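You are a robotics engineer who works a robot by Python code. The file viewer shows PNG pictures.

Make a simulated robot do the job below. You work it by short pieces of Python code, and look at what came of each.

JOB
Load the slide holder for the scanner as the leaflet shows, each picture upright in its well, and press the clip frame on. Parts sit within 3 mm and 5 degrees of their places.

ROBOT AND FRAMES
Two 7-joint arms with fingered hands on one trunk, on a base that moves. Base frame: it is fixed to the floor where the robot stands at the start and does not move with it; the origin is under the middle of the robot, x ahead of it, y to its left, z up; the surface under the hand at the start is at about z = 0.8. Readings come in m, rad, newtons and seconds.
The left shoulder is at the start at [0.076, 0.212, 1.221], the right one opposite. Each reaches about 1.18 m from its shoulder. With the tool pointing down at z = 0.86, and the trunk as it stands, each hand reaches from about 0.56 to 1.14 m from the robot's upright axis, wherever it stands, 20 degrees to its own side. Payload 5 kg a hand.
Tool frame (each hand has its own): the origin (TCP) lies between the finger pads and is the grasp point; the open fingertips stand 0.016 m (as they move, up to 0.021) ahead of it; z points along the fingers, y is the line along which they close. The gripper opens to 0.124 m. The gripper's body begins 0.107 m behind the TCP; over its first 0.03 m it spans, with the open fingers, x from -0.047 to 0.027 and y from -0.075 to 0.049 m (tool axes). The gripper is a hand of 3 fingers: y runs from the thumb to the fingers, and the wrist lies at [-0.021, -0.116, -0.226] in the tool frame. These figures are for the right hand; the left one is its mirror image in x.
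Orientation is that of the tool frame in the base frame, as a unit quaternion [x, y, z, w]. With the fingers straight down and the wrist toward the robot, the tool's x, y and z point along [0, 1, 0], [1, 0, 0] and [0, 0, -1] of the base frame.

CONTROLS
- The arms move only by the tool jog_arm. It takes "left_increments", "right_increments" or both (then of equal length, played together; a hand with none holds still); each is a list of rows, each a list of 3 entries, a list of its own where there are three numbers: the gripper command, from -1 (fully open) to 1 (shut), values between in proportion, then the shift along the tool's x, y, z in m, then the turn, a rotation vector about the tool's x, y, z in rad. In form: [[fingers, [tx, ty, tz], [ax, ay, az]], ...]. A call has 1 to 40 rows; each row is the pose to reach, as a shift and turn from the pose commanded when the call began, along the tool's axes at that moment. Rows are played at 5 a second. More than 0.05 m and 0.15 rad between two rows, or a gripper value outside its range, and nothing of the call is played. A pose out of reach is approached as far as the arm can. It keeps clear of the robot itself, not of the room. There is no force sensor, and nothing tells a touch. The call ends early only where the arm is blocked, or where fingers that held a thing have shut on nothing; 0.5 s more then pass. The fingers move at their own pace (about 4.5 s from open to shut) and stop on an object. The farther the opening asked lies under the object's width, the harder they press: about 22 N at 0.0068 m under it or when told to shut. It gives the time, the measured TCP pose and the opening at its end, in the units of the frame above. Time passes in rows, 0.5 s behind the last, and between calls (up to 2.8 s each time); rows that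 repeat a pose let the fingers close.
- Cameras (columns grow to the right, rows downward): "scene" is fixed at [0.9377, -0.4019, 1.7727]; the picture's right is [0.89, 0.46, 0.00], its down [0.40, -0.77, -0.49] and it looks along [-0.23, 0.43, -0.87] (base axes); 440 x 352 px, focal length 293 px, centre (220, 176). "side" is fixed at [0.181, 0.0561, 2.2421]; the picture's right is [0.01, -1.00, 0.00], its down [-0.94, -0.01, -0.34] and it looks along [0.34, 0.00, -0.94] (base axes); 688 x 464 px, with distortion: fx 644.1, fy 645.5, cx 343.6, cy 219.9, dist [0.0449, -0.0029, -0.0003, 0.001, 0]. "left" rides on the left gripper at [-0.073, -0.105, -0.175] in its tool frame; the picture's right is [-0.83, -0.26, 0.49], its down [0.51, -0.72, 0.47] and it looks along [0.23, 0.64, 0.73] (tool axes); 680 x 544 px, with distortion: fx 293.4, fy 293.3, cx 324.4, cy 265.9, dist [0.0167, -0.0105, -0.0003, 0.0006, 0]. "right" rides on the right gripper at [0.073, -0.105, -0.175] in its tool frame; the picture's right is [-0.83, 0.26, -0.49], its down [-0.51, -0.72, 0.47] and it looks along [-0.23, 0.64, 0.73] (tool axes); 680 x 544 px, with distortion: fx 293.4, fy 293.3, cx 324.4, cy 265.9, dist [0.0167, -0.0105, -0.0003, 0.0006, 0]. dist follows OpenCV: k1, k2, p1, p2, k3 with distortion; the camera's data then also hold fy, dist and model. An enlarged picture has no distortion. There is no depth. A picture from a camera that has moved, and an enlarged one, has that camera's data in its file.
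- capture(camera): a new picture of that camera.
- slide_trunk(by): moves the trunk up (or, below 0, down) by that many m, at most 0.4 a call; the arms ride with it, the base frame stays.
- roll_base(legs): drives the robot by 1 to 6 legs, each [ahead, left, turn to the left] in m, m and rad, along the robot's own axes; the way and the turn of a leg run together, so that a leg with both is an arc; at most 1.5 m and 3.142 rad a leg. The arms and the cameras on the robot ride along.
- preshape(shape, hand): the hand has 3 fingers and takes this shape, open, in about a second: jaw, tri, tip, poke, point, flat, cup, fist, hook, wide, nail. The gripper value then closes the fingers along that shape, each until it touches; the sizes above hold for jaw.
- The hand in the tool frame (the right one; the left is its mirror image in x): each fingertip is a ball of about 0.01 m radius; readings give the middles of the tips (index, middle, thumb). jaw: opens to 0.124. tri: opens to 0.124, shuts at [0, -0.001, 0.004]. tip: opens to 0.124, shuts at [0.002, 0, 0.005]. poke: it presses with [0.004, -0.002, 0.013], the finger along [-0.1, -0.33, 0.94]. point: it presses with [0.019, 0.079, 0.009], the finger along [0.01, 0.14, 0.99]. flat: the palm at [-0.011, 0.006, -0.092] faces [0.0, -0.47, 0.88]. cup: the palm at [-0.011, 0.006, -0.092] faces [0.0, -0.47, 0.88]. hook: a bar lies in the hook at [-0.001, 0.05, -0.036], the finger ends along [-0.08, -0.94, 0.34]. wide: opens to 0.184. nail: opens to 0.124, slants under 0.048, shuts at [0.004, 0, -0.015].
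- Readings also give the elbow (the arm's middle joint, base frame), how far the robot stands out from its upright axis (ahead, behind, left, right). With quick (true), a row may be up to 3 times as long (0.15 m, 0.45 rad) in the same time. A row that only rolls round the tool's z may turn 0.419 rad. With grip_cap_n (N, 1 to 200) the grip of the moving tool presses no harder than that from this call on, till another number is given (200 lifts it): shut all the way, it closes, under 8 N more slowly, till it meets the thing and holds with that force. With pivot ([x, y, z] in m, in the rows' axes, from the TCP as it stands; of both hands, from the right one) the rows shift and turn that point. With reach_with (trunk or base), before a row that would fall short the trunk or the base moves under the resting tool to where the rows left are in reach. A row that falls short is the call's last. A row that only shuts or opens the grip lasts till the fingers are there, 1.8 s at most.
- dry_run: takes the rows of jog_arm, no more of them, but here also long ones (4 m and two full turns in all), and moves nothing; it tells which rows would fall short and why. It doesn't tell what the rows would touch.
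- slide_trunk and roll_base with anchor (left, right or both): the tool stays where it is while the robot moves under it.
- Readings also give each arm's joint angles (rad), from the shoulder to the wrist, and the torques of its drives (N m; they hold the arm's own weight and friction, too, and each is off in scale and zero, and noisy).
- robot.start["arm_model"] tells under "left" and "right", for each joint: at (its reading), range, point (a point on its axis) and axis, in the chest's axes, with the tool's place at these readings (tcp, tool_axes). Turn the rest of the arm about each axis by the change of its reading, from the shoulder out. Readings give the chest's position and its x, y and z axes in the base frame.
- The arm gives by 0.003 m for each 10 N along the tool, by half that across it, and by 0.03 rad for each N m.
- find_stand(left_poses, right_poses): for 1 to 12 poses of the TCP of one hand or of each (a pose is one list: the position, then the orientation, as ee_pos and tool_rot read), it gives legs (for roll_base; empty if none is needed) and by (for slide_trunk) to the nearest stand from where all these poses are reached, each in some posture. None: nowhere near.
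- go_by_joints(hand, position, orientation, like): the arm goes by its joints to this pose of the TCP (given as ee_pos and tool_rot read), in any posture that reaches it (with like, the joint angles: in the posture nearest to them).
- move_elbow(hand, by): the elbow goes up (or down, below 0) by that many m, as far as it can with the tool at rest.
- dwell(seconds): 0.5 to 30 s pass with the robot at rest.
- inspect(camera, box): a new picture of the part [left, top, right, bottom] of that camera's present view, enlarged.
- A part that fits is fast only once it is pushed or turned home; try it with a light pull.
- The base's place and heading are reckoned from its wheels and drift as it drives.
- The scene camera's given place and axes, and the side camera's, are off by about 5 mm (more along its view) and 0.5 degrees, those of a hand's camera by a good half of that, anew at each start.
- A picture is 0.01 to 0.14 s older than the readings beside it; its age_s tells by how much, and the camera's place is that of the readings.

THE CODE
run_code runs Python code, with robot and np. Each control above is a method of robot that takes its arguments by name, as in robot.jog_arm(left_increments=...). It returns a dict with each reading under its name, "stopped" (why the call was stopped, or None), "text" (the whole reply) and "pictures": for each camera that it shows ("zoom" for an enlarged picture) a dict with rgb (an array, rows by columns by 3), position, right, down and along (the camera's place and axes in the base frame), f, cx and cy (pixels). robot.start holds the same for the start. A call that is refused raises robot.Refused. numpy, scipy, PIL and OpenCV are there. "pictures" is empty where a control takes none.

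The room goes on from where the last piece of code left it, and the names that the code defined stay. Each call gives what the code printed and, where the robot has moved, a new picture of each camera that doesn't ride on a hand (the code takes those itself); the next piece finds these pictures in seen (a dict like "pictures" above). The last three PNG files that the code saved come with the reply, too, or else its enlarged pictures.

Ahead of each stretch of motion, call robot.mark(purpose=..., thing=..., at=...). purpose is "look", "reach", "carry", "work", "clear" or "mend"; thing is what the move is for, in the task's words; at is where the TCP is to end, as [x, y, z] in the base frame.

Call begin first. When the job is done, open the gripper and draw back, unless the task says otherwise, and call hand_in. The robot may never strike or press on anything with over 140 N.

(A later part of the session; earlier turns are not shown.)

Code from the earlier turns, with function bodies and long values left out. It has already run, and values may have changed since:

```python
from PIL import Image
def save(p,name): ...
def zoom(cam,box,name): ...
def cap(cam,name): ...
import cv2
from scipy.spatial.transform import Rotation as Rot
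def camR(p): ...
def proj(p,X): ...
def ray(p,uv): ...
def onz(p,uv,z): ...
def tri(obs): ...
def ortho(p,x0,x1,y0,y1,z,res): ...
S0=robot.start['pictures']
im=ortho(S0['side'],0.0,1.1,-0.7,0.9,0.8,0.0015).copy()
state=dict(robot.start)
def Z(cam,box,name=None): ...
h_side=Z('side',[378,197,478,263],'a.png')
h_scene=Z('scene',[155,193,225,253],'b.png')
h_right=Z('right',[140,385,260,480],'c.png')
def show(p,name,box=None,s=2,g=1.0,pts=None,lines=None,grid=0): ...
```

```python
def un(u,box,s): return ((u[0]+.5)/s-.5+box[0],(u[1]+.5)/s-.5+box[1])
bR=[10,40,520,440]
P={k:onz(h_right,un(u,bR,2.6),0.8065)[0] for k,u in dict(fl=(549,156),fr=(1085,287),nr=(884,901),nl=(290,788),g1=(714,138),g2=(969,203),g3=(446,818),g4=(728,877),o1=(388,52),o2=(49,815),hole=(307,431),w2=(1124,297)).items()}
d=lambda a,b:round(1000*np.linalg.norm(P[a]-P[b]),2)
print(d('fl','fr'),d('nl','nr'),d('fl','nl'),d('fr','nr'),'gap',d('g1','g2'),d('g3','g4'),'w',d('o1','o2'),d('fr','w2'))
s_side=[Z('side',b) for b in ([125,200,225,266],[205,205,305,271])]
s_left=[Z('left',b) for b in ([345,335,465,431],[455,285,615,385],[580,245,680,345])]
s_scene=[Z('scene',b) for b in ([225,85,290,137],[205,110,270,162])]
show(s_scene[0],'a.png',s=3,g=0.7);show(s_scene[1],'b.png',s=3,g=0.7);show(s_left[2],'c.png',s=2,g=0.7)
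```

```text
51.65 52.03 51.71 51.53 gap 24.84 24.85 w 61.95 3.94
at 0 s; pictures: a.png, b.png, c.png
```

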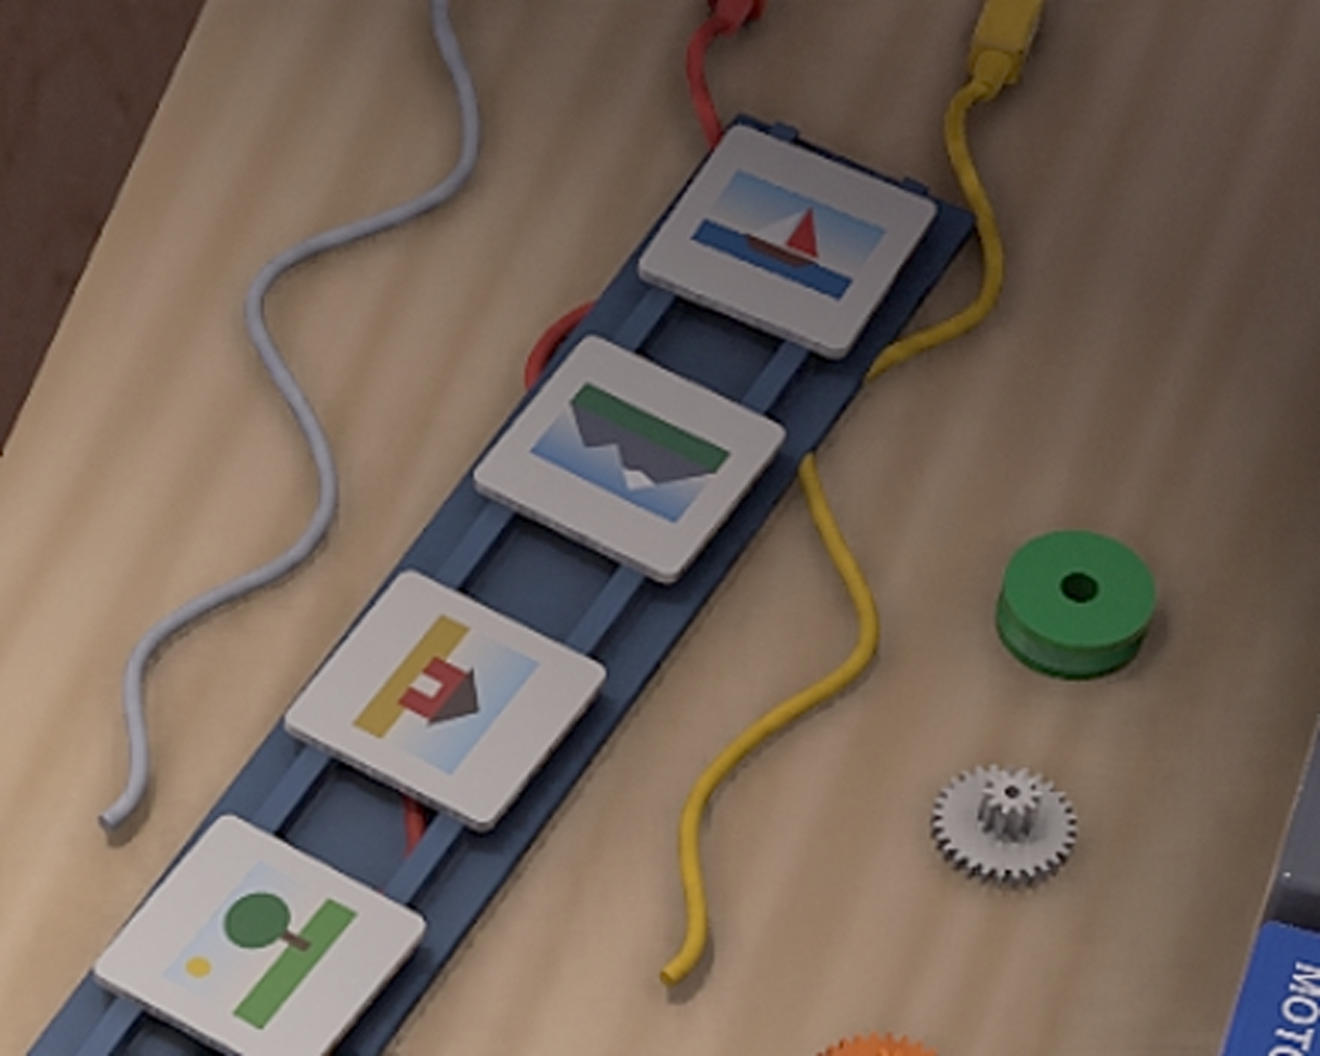

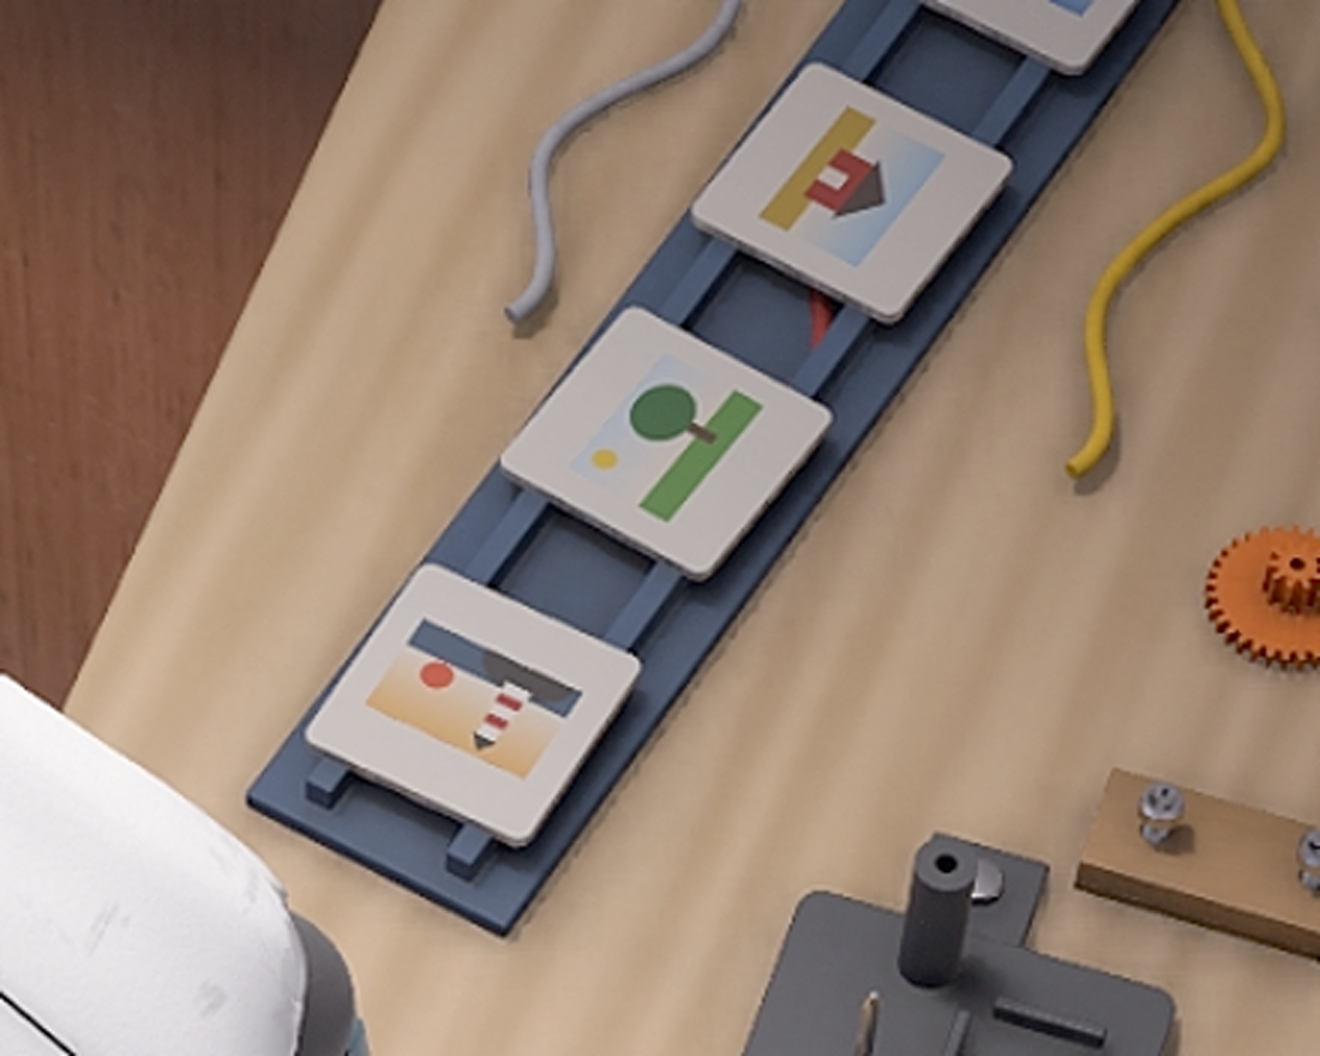

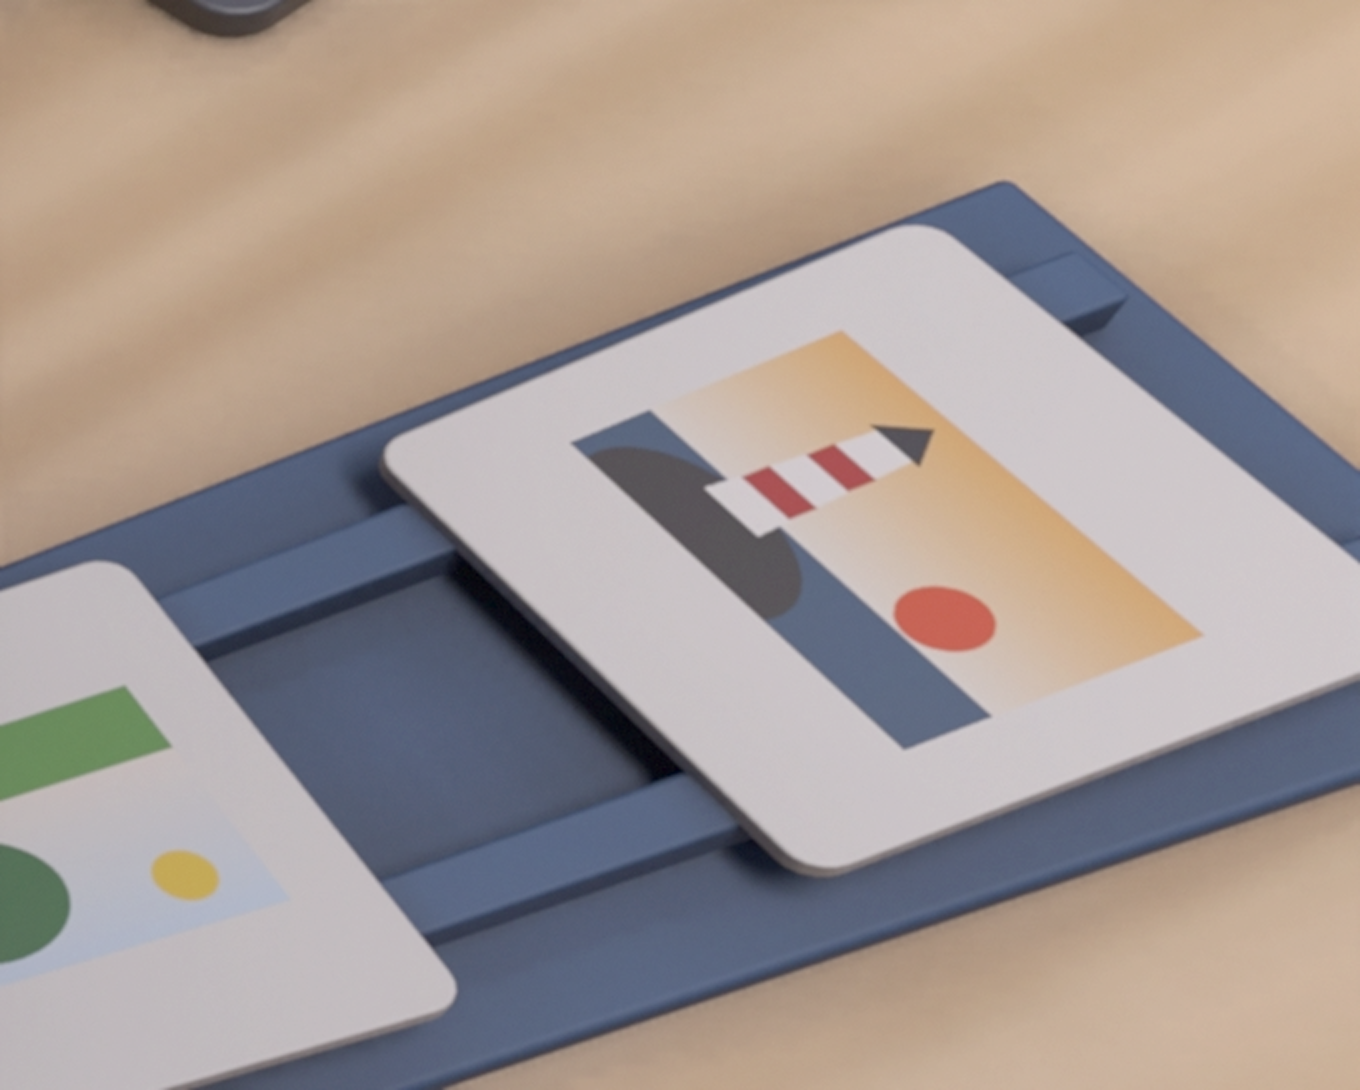

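```python
def Rdown(head_deg):
    h=np.radians(head_deg); y=np.array([np.cos(h),np.sin(h),0]); z=np.array([0,0,-1.]); return np.c_[np.cross(y,z),y,z]
cmd={h:(np.array(robot.start[h+'_ee_pos']),Rdown(0)) for h in('left','right')}
def rows(hand,poses):
    p0,R0=cmd[hand]
    return [[float(g),[float(v) for v in R0.T@(np.array(p)-p0)],[float(v) for v in Rot.from_matrix(R0.T@R).as_rotvec()]] for g,p,R in poses]
def dry(hand,poses):
    r=robot.dry_run(**{hand+'_increments':rows(hand,poses)}); print(r['text']); return r
boat=np.array([0.675,0.53,0.815]); mnt=np.array([0.67,0.455,0.815]); lh=np.array([0.655,0.222,0.815])
W=[np.array([0.675,-0.08,0.815]),np.array([0.683,-0.135,0.815]),np.array([0.69,-0.19,0.815])]
up=np.array([0,0,0.07])
r=dry('left',[(0,boat+up,Rdown(88)),(0,boat,Rdown(88)),(0,boat+up,Rdown(88)),(0,W[0]+up,Rdown(8)),(0,W[0],Rdown(8)),(0,W[0]+up,Rdown(8)),(0,lh+up,Rdown(-92)),(0,lh,Rdown(-92))])
print(r.keys())
r=dry('left',[(0,mnt+up,Rdown(-95)),(0,mnt,Rdown(-95))])
q=lambda R:[float(v) for v in Rot.from_matrix(R).as_quat()]
print(robot.find_stand(left_poses=[list(map(float,p))+q(Rdown(h)) for p,h in [(boat,88),(mnt,-95),(lh,-92),(W[0],8),(W[1],8),(W[2],8)]])['text'])
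```

```text
every row is in reach
left fingertips at the last pose, as now bent (base frame): [[0.643, 0.15, 0.811], [0.668, 0.149, 0.81], [0.657, 0.293, 0.813]]
dict_keys(['stopped', 'text', 'every row is in reach', 'left fingertips at the last pose, as now bent (base frame)', 'pictures'])
every row is in reach
left fingertips at the last pose, as now bent (base frame): [[0.654, 0.384, 0.811], [0.679, 0.382, 0.81], [0.676, 0.525, 0.813]]
legs: []
by: 0.0
at 0 s; pictures: scene, side
```

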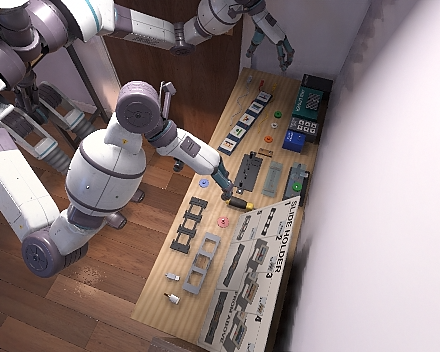

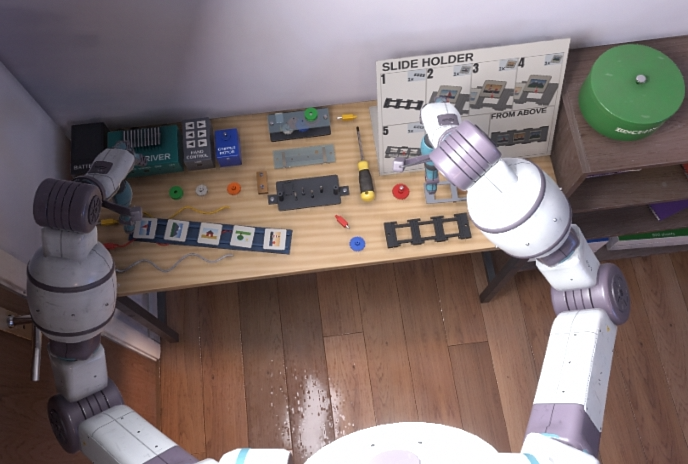

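```python
from scipy.optimize import least_squares
AM=robot.start['arm_model']
def fk(hand,qq,st=None):
    st=st or state; m=AM[hand]
    R=np.eye(3); t=np.zeros(3); pts=[]
    for i in range(7):
        p=np.array(m['point'][i]); a=np.array(m['axis'][i]); a=a/np.linalg.norm(a)
        pts.append(R@p+t)
        Ri=Rot.from_rotvec(a*(qq[i]-m['at'][i])).as_matrix()
        t=R@(p-Ri@p)+t; R=R@Ri
    C=np.array(st['chest axes']).T; c=np.array(st['chest position'])
    return C@(R@np.array(m['tcp'])+t)+c, C@R@np.array(m['tool_axes']).T, np.array(pts)@C.T+c
print(fk('left',state['left_joint angles']))
def ikpath(hand,poses,q0,n=15):
    lo,hi=np.array(AM[hand]['range']).T
    qq=np.clip(np.array(q0,float),lo+1e-3,hi-1e-3); out=[]
    p0,R0,_=fk(hand,qq)
    for p1,R1 in poses:
        rv=Rot.from_matrix(R0.T@R1).as_rotvec()
        for s in np.linspace(0,1,n+1)[1:]:
            p=p0+(p1-p0)*s; R=R0@Rot.from_rotvec(rv*s).as_matrix()
            def f(x):
                a,b,_=fk(hand,x); return np.r_[a-p,0.3*Rot.from_matrix(b.T@R).as_rotvec(),0.005*(x-qq)]
            r=least_squares(f,qq,bounds=(lo,hi)); qq=r.x
        pts=fk(hand,qq)[2]; print('tcp',p1,'q',qq.round(2),'elbow',pts[3].round(3),'wrist',pts[5].round(3),'err %.4f'%np.linalg.norm(r.fun[:6]))
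        p0,R0=p1,R1; out.append(qq)
    return out
o=ikpath('left',[(boat,Rdown(88)),(W[0],Rdown(8)),(lh,Rdown(-92)),(W[1],Rdown(8)),(mnt,Rdown(-95)),(W[2],Rdown(8))],state['left_joint angles'])
z=Z('side',[0,250,130,400],'a.png'); zz=Z('scene',[170,0,300,104],'b.png')
print('table corners',onz(S0['scene'],[(243.5,67.5),(131,317)],0.8), onz(S0['left'],[(270,402),(308,543)],0.8))
print('floor at wall',onz(S0['side'],[(159,358)],0.0),onz(S0['scene'],[(100,118)],0.0))
```

```text
(array([0.6754, 0.4893, 1.035 ]), array([[-0.0007,  1.0001,  0.0004],
       [ 1.    ,  0.0007, -0.0007],
       [-0.0007,  0.0004, -1.0001]]), array([[0.0752, 0.1269, 1.2209],
       [0.0752, 0.2107, 1.2209],
       [0.1209, 0.3124, 1.1305],
       [0.257 , 0.5541, 0.9396],
       [0.3687, 0.5574, 1.0332],
       [0.5595, 0.5107, 1.2604],
       [0.5926, 0.5107, 1.2165]]))
tcp [0.675 0.53  0.815] q [ 0.86  0.39  0.1   1.78 -0.33 -2.01  1.16] elbow [0.265 0.397 0.822] wrist [0.65  0.415 1.04 ] err 0.0001
tcp [ 0.675 -0.08   0.815] q [ 0.93  0.01 -0.68  1.92 -0.19 -1.79  0.74] elbow [0.302 0.194 0.798] wrist [ 0.557 -0.075  1.04 ] err 0.0000
tcp [0.655 0.222 0.815] q [ 1.    0.65 -0.36  1.75  1.39 -1.66 -1.03] elbow [0.29  0.49  0.895] wrist [0.68  0.337 1.041] err 0.0000
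tcp [ 0.683 -0.135  0.815] q [ 0.95 -0.09 -0.7   1.82 -0.26 -1.78  0.75] elbow [0.307 0.143 0.806] wrist [ 0.565 -0.13   1.041] err 0.0000
tcp [0.67  0.455 0.815] q [ 1.    0.8  -0.17  1.43  1.49 -1.83 -1.45] elbow [0.27  0.549 0.942] wrist [0.701 0.569 1.041] err 0.0000
tcp [ 0.69  -0.19   0.815] q [ 0.96 -0.21 -0.7   1.7  -0.34 -1.74  0.75] elbow [0.305 0.09  0.818] wrist [ 0.572 -0.185  1.041] err 0.0000
table corners [[ 0.5115  0.6644  0.8   ]
 [ 0.6728 -0.4701  0.8   ]] [[0.7408 0.7145 0.8   ]
 [0.5627 0.6881 0.8   ]]
floor at wall [[0.4871 0.6921 0.    ]] [[-0.5893  0.5102  0.    ]]
at 0 s; pictures: a.png, b.png
```

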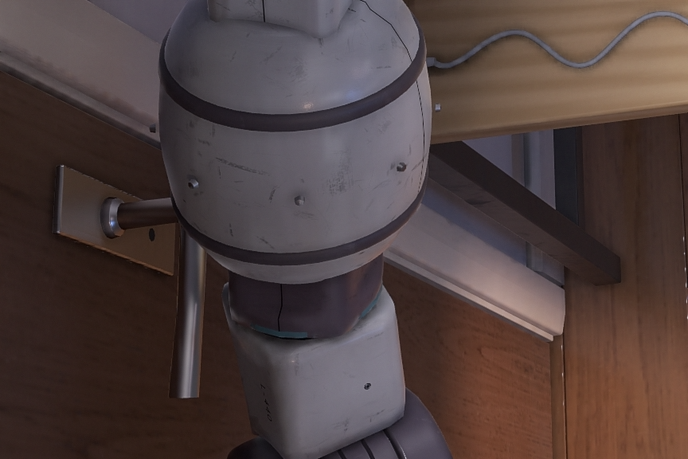

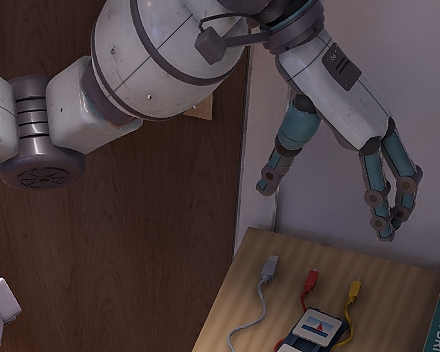

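```python
nw=np.array([-0.14,0.99,0]); pw=np.array([0.487,0.70,0])
def onplane(p,uv,n,p0):
    r=ray(p,uv); t=((p0-p['position'])@n)/(r@n); return p['position']+r*t[:,None]
print('door floor',onz(z,[(553,340),(553,455),(565,335)],0.0))
hb=onplane(z,(108,217),nw,pw)[0]; print('handle base',hb); hl=onz(z,[(190,215),(184,397)],hb[2]); print(hl)
print('shelf corner',tri([(S0['side'],(583,176)),(S0['right'],(464,446))]))
print('leaflet top',tri([(S0['side'],(376,61)),(S0['right'],(292,149)),(S0['scene'],(300,196))]), 'bottom',tri([(S0['side'],(381,175)),(S0['right'],(209,319)),(S0['scene'],(240,214))]))
print('chair',onz(S0['right'],[(548,503),(520,537)],0.03))
def segd(P,a,b):
    t=np.clip((P-a)@(b-a)/((b-a)@(b-a)),0,1); return np.linalg.norm(P-a-t*(b-a))
def clear(pts):
    e,m,w=pts[3],pts[4],pts[5]
    sp=[(e,0.08),((e+m)/2,0.05),(m,0.05),(m+(w-m)*0.25,0.075),(m+(w-m)*0.45,0.075),(w,0.085)]
    return min(-(c-pw)@nw-0.015-r for c,r in sp), min(segd(c,hl[0],hl[1])-0.01-r for c,r in sp)
def family(p,R,q0,st):
    lo,hi=np.array(AM['left']['range']).T
    for ez in np.arange(0.80,1.16,0.05):
        def f(x):
            a,b,pts=fk('left',x,st); return np.r_[a-p,0.3*Rot.from_matrix(b.T@R).as_rotvec(),0.1*(pts[3][2]-ez)]
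        r=least_squares(f,np.clip(q0,lo+.01,hi-.01),bounds=(lo,hi)); pts=fk('left',r.x,st)[2]
        if np.linalg.norm(r.fun)<1e-3: print('  ',r.x.round(2),pts[3].round(2),np.round(clear(pts),3))
print('now',clear(fk('left',state['left_joint angles'])[2]))
for dy in (0,-0.1,-0.15,-0.2):
    st=dict(state); st['chest position']=np.array(state['chest position'])+[0,dy,0]
    print(dy,'mnt'); family(mnt,Rdown(-95),o[4],st)
    print(dy,'boat'); family(boat+[0,0,0.05],Rdown(88),o[0],st)
```

```text
door floor [[0.4772 0.6998 0.    ]
 [0.3536 0.6859 0.    ]
 [0.4829 0.6871 0.    ]]
handle base [0.4131 0.6895 1.0232]
[[0.415  0.6391 1.0232]
 [0.3053 0.6234 1.0232]]
shelf corner (array([ 0.7776, -0.4688,  0.9201]), [np.float64(0.0038627805489548773), np.float64(0.0038627805489550985)])
leaflet top (array([ 0.9724, -0.0027,  1.0631]), [np.float64(0.001181340395796737), np.float64(0.0016483944632568234), np.float64(0.0014796584070698516)]) bottom (array([ 0.8216, -0.0254,  0.809 ]), [np.float64(0.0016263415938716462), np.float64(0.00171492849368299), np.float64(9.301753418030431e-05)])
chair [[ 1.0707 -2.2052  0.03  ]
 [ 0.8533 -1.9125  0.03  ]]
now (np.float64(0.017235616883263194), np.float64(0.015023797577241552))
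0 mnt
   [ 0.99  0.64  0.03  1.43  1.29 -2.   -1.49] [0.29 0.5  0.9 ] [0.06  0.057]
   [ 1.01  0.82 -0.21  1.43  1.52 -1.81 -1.45] [0.27 0.56 0.95] [0.016 0.016]
   [ 1.09  0.96 -0.45  1.43  1.69 -1.65 -1.46] [0.26 0.59 1.  ] [-0.022 -0.032]
   [ 1.22  1.07 -0.72  1.43  1.84 -1.52 -1.48] [0.26 0.62 1.05] [-0.046 -0.04 ]
   [ 1.43  1.14 -1.06  1.43  1.98 -1.39 -1.53] [0.27 0.63 1.1 ] [-0.06  -0.008]
   [ 1.72  1.18 -1.47  1.43  2.14 -1.28 -1.59] [0.28 0.64 1.15] [-0.065  0.019]
0 boat
-0.1 mnt
   [ 1.05  0.78 -0.03  1.22  1.36 -1.98 -1.66] [0.29 0.45 0.95] [0.06  0.063]
   [ 1.1   0.94 -0.32  1.22  1.61 -1.8  -1.64] [0.27 0.49 1.  ] [0.06  0.031]
   [ 1.21  1.06 -0.62  1.22  1.81 -1.65 -1.66] [0.26 0.52 1.05] [0.047 0.016]
   [ 1.41  1.15 -0.99  1.22  1.99 -1.53 -1.71] [0.26 0.54 1.1 ] [0.037 0.018]
   [ 1.7   1.19 -1.44  1.22  2.17 -1.41 -1.77] [0.27 0.54 1.15] [0.031 0.034]
-0.1 boat
   [ 0.94  0.45  0.24  1.7  -0.32 -1.95  0.99] [0.29 0.33 0.85] [0.205 0.189]
   [ 0.9   0.71  0.02  1.7   0.02 -1.99  1.28] [0.25 0.42 0.9 ] [0.147 0.131]
   [ 0.91  0.87 -0.15  1.7   0.25 -1.97  1.47] [0.23 0.47 0.95] [0.094 0.092]
   [ 0.97  1.01 -0.33  1.7   0.42 -1.92  1.63] [0.23 0.51 1.  ] [0.058 0.051]
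   [ 1.08  1.12 -0.55  1.7   0.57 -1.85  1.75] [0.22 0.53 1.05] [0.033 0.034]
   [ 1.28  1.21 -0.84  1.7   0.7  -1.78  1.86] [0.23 0.55 1.1 ] [0.018 0.042]
   [ 1.59  1.27 -1.25  1.7   0.82 -1.69  1.95] [0.23 0.56 1.15] [0.011 0.069]
-0.15 mnt
   [ 1.13  0.91 -0.24  1.08  1.51 -1.89 -1.76] [0.28 0.43 1.  ] [0.06 0.06]
   [ 1.24  1.04 -0.58  1.08  1.76 -1.73 -1.77] [0.27 0.46 1.05] [0.06  0.041]
   [ 1.43  1.13 -0.97  1.08  1.97 -1.6  -1.81] [0.27 0.48 1.1 ] [0.06  0.039]
   [ 1.72  1.18 -1.45  1.08  2.19 -1.48 -1.87] [0.28 0.49 1.15] [0.06  0.052]
-0.15 boat
   [ 1.01  0.35  0.42  1.62 -0.48 -1.82  0.79] [0.32 0.24 0.85] [0.205 0.226]
   [ 0.91  0.7   0.1   1.62 -0.02 -1.92  1.18] [0.25 0.37 0.9 ] [0.198 0.157]
   [ 0.9   0.87 -0.08  1.62  0.22 -1.9   1.38] [0.23 0.43 0.95] [0.141 0.122]
   [ 0.94  1.01 -0.26  1.62  0.4  -1.85  1.54] [0.22 0.46 1.  ] [0.103 0.095]
   [ 1.04  1.13 -0.47  1.62  0.55 -1.79  1.66] [0.21 0.49 1.05] [0.078 0.076]
   [ 1.22  1.23 -0.76  1.62  0.68 -1.72  1.77] [0.22 0.5  1.1 ] [0.062 0.079]
   [ 1.54  1.3  -1.18  1.62  0.8  -1.63  1.86] [0.22 0.51 1.15] [0.054 0.098]
-0.2 mnt
   [ 1.2   0.85 -0.1   0.91  1.31 -2.   -1.9 ] [0.31 0.37 1.  ] [0.06  0.098]
   [ 1.28  1.   -0.52  0.91  1.66 -1.82 -1.88] [0.29 0.4  1.05] [0.06  0.072]
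   [ 1.47  1.1  -0.97  0.91  1.94 -1.68 -1.92] [0.29 0.42 1.1 ] [0.06  0.066]
   [ 1.74  1.14 -1.49  0.91  2.2  -1.56 -1.98] [0.29 0.43 1.15] [0.06  0.076]
-0.2 boat
   [ 0.93  0.67  0.2   1.53 -0.08 -1.84  1.07] [0.26 0.31 0.9 ] [0.205 0.186]
   [ 0.91  0.86 -0.    1.53  0.18 -1.83  1.29] [0.23 0.37 0.95] [0.191 0.148]
   [ 0.93  1.01 -0.19  1.53  0.37 -1.79  1.44] [0.22 0.41 1.  ] [0.152 0.125]
   [ 1.01  1.14 -0.41  1.53  0.53 -1.72  1.57] [0.21 0.44 1.05] [0.125 0.114]
   [ 1.18  1.24 -0.7   1.53  0.67 -1.65  1.68] [0.21 0.46 1.1 ] [0.108 0.113]
   [ 1.5   1.31 -1.13  1.53  0.8  -1.57  1.77] [0.21 0.46 1.15] [0.1  0.12]
at 0 s; pictures: none, as the robot has not moved
```

```python
print('floor seen',onz(S0['scene'],[(0,351),(0,200),(130,351)],0))
h_right2=Z('right',[200,385,320,481])
LOG=[]
def upd(r):
    for k,v in r.items():
        if k not in('pictures','text'): state[k]=v
    LOG.append(dict(state))
    if r.get('stopped'): print('STOPPED',r['stopped'])
    return r
robot.mark(purpose='reach',thing='sailboat slide',at=[0.675,0.53,0.86])
r=upd(robot.roll_base(legs=[[0,-0.17,0]])); print(r['text'])
r=upd(robot.preshape(shape='tip',hand='left')); print(r['text'])
pl=cap('left','a.png'); pr=cap('right','b.png')
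```

```text
floor seen [[-0.0543 -0.97    0.    ]
 [-0.7302 -0.3524 -0.    ]
 [ 0.5448 -0.6591  0.    ]]
time_s: 2.6
left_ee_pos: [0.6758, 0.3195, 1.0346]
left_tool_rot: [0.707, 0.707, 0.0, -0.001]
left_width: 0.1236
left_shape: jaw
left_fingertips: [[-0.0092, 0.0711, 0.0037], [0.0167, 0.0712, 0.0052], [0.0003, -0.0718, 0.0022]]
left_joint angles: [0.967, 0.787, 0.18, 1.965, 0.827, -1.794, 0.161]
left_joint torques: [28.99, 20.93, 9.99, 5.77, -0.34, 0.74, 0.41]
left_elbow: [0.2566, 0.3847, 0.9411]
right_ee_pos: [0.7326, -0.2696, 1.1194]
right_tool_rot: [0.708, 0.707, 0.0, 0.0]
right_width: 0.1237
right_shape: jaw
right_fingertips: [[0.009, 0.0707, 0.0037], [-0.0156, 0.0726, 0.0048], [-0.0003, -0.0723, 0.0024]]
right_joint angles: [1.566, 0.452, -0.62, 1.988, 0.67, -2.011, 0.808]
right_joint torques: [37.06, 5.37, 12.81, 7.12, -0.85, 0.9, 0.76]
right_elbow: [0.477, -0.5728, 1.0339]
trunk travel left (down, up): [-0.416, 0.148]
robot x, y, heading: [-0.0024, -0.1692, -0.004]
stands out: [0.828, 0.265, 0.642, 0.493]
chest position: [0.0591, -0.1719, 1.2309]
chest axes: [[0.8782, -0.0002, -0.4784], [0.0005, 1.0, 0.0004], [0.4784, -0.0006, 0.8782]]
time_s: 3.5
left_ee_pos: [0.6757, 0.32, 1.0345]
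left_tool_rot: [0.707, 0.707, 0.0, -0.001]
left_width: 0.1164
left_shape: tip
left_fingertips: [[-0.0001, 0.0712, 0.0034], [0.0131, -0.0039, -0.0508], [0.0003, -0.0718, 0.0022]]
left_joint angles: [0.967, 0.787, 0.182, 1.965, 0.827, -1.794, 0.161]
left_joint torques: [28.65, 21.02, 9.58, 6.8, -0.17, 0.78, 0.29]
left_elbow: [0.2566, 0.3847, 0.9411]
right_ee_pos: [0.7326, -0.2691, 1.1194]
right_tool_rot: [0.708, 0.707, 0.0, 0.0]
right_width: 0.1237
right_shape: jaw
right_fingertips: [[0.009, 0.0707, 0.0037], [-0.0156, 0.0726, 0.0048], [-0.0003, -0.0723, 0.0024]]
right_joint angles: [1.566, 0.452, -0.62, 1.988, 0.67, -2.011, 0.808]
right_joint torques: [37.35, 4.92, 12.92, 6.79, -0.98, 0.74, 0.76]
right_elbow: [0.477, -0.5728, 1.0339]
trunk travel left (down, up): [-0.416, 0.148]
robot x, y, heading: [-0.0024, -0.1693, -0.004]
stands out: [0.828, 0.265, 0.642, 0.492]
chest position: [0.0591, -0.1715, 1.2309]
chest axes: [[0.8782, -0.0003, -0.4784], [0.0003, 1.0, 0.0], [0.4784, -0.0001, 0.8782]]
at 4 s; pictures: scene, side, a.png, b.png
```

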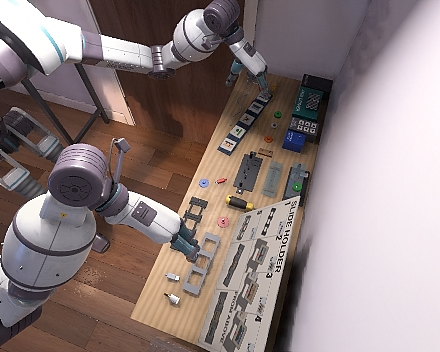

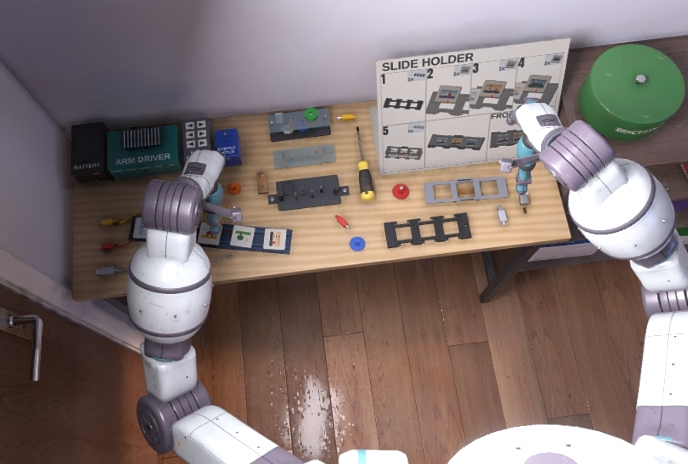

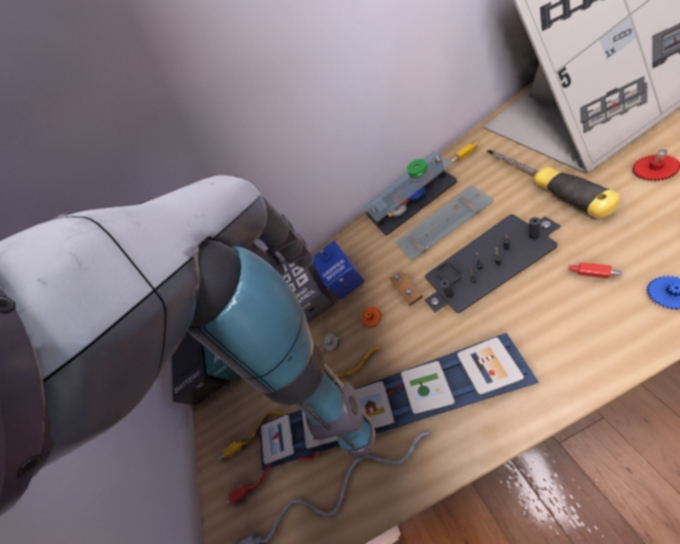

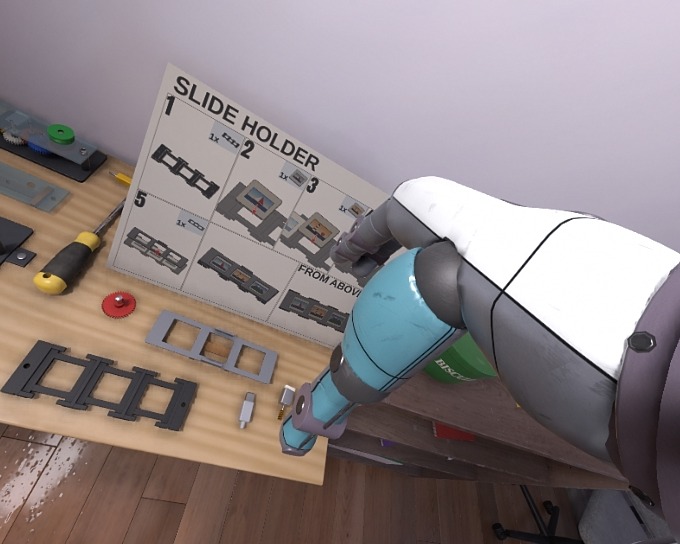

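```python
z=Z('right',[110,130,350,330],'a.png')
f_right=Z('right',[140,295,285,400],'b.png')
f_side=Z('side',[415,158,515,224],'c.png')
h_right3=Z('right',[0,325,125,425]); h_right4=Z('right',[85,345,205,441])
s_left2=[Z('left',b) for b in ([430,315,550,411],[350,345,470,441],[230,390,350,486])]
```

```text
at 7 s; pictures: a.png, b.png, c.png
```

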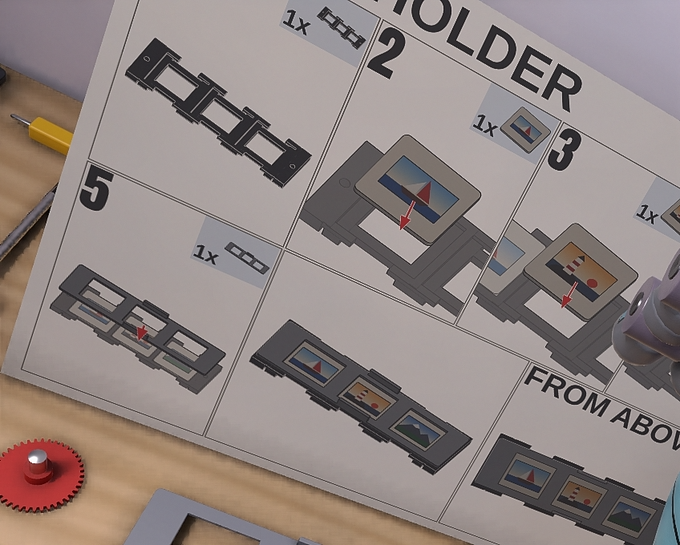

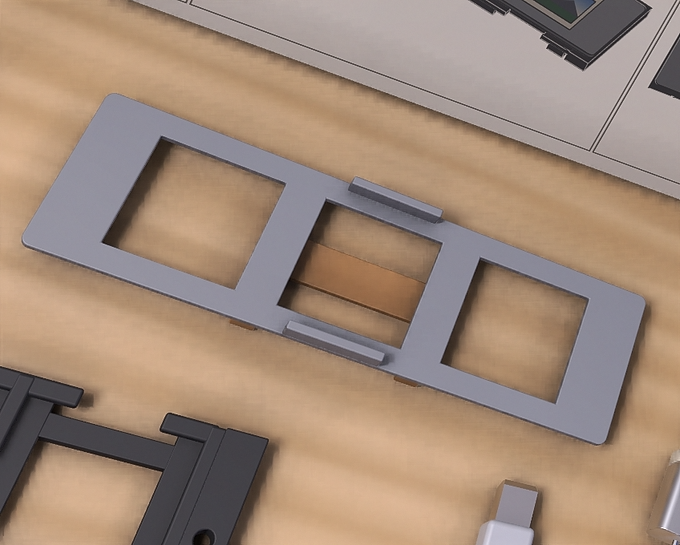

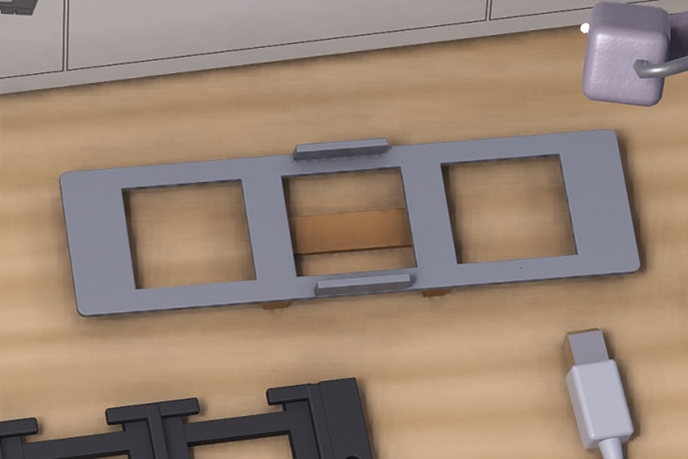

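```python
def Robj(h):
    h=np.radians(h); return np.array([[np.sin(h),np.cos(h),0],[-np.cos(h),np.sin(h),0],[0,0,1]])
def oview(p,c,R,hu,hv,res=1e-4,w=0,cu=0,cv=0):
    us=cu+np.arange(-hu,hu+1e-9,res); vs=cv+np.arange(hv,-hv-1e-9,-res); U,V=np.meshgrid(us,vs)
    uv=proj(p,np.c_[U.ravel(),V.ravel(),np.full(U.size,w)]@R.T+c).astype(np.float32)
    return cv2.remap(p['rgb'],uv[:,0].reshape(U.shape),uv[:,1].reshape(U.shape),cv2.INTER_CUBIC)
a=onz(h_side,[(73.5,260.5),(607,194.5)],0.8065); c=a.mean(0); dd=a[1]-a[0]; hh=np.degrees(np.arctan2(dd[0],-dd[1])); print(c,hh,np.linalg.norm(dd))
Rh=Robj(hh)
hole=P['hole']
for k,u in dict(fl=(549,156),fr=(1085,287),nr=(884,901),nl=(290,788),g1=(716,136),g2=(967,199),g3=(448,818),g4=(724,874),g5=(420,888),g6=(1283,278),o1=(386,49),o2=(47,819),win1=(583,292),win2=(961,384),win3=(831,765),win4=(428,683),b1=(617,212),b2=(392,773),w2=(1124,297)).items():
    zz=0.804 if k[:3]=='win' or k[0]=='b' else 0.8065
    print(k,(1000*((onz(h_right,un(u,bR,2.6),zz)[0]-hole)@Rh)-[500*np.linalg.norm(dd),0,0]).round(1))
fc=onz(f_side,[(122,189),(242,180),(257,279),(136,289),(282,176),(401,167),(417,266),(297,276),(441,163),(560,154),(578,254),(457,263)],0.812)
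cf=fc.mean(0); dd=fc[9]+fc[10]-fc[0]-fc[3]; hf=np.degrees(np.arctan2(dd[0],-dd[1])); print(cf,hf)
print((1000*(fc-cf)@Robj(hf)).round(1))
print((1000*(onz(f_side,[(59,173),(616,128),(640,269),(78,316),(294,161),(387,153),(316,295),(411,287)],0.812)-cf)@Robj(hf)).round(1))
show(f_right,'a.png',[220,150,480,400],5,0.8); show(f_side,'b.png',[230,110,480,330],5,0.8)
```

```text
[ 0.6819 -0.1346  0.8065] 8.207584964133988 0.18487549726026078
fl [-82.1  25.7   0. ]
fr [-30.4  25.8   0. ]
nr [-30.  -25.8   0. ]
nl [-82. -26.   0.]
g1 [-68.5  30.7   0. ]
g2 [-44.   30.7   0. ]
g3 [-68.6 -26.    0. ]
g4 [-44.4 -26.1   0. ]
g5 [-68.7 -31.3   0. ]
g6 [-12.   30.7   0. ]
o1 [-99.4  31.    0. ]
o2 [-99.5 -31.4   0. ]
win1 [-74.4  15.8  -2.5]
win2 [-38.3  15.6  -2.5]
win3 [-38.1 -16.4  -2.5]
win4 [-74.3 -16.5  -2.5]
b1 [-74.2  22.9  -2.5]
b2 [-74.3 -23.5  -2.5]
w2 [-26.5  25.7   0. ]
[ 0.7826 -0.2284  0.812 ] 5.685803659866415
[[-77.1  18.8   0. ]
 [-34.9  18.6   0. ]
 [-35.  -18.8   0. ]
 [-77.2 -18.9   0. ]
 [-20.8  18.9   0. ]
 [ 21.1  18.7   0. ]
 [ 20.8 -18.7   0. ]
 [-21.1 -18.8   0. ]
 [ 35.2  19.    0. ]
 [ 77.2  18.9   0. ]
 [ 77.1 -19.    0. ]
 [ 34.8 -18.7   0. ]]
[[-98.2  26.7   0. ]
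 [ 98.4  27.    0. ]
 [ 97.6 -26.4   0. ]
 [-98.5 -27.1   0. ]
 [-15.8  24.2   0. ]
 [ 17.   24.4   0. ]
 [-15.6 -26.4   0. ]
 [ 17.6 -26.2   0. ]]
at 7 s; pictures: a.png, b.png
```

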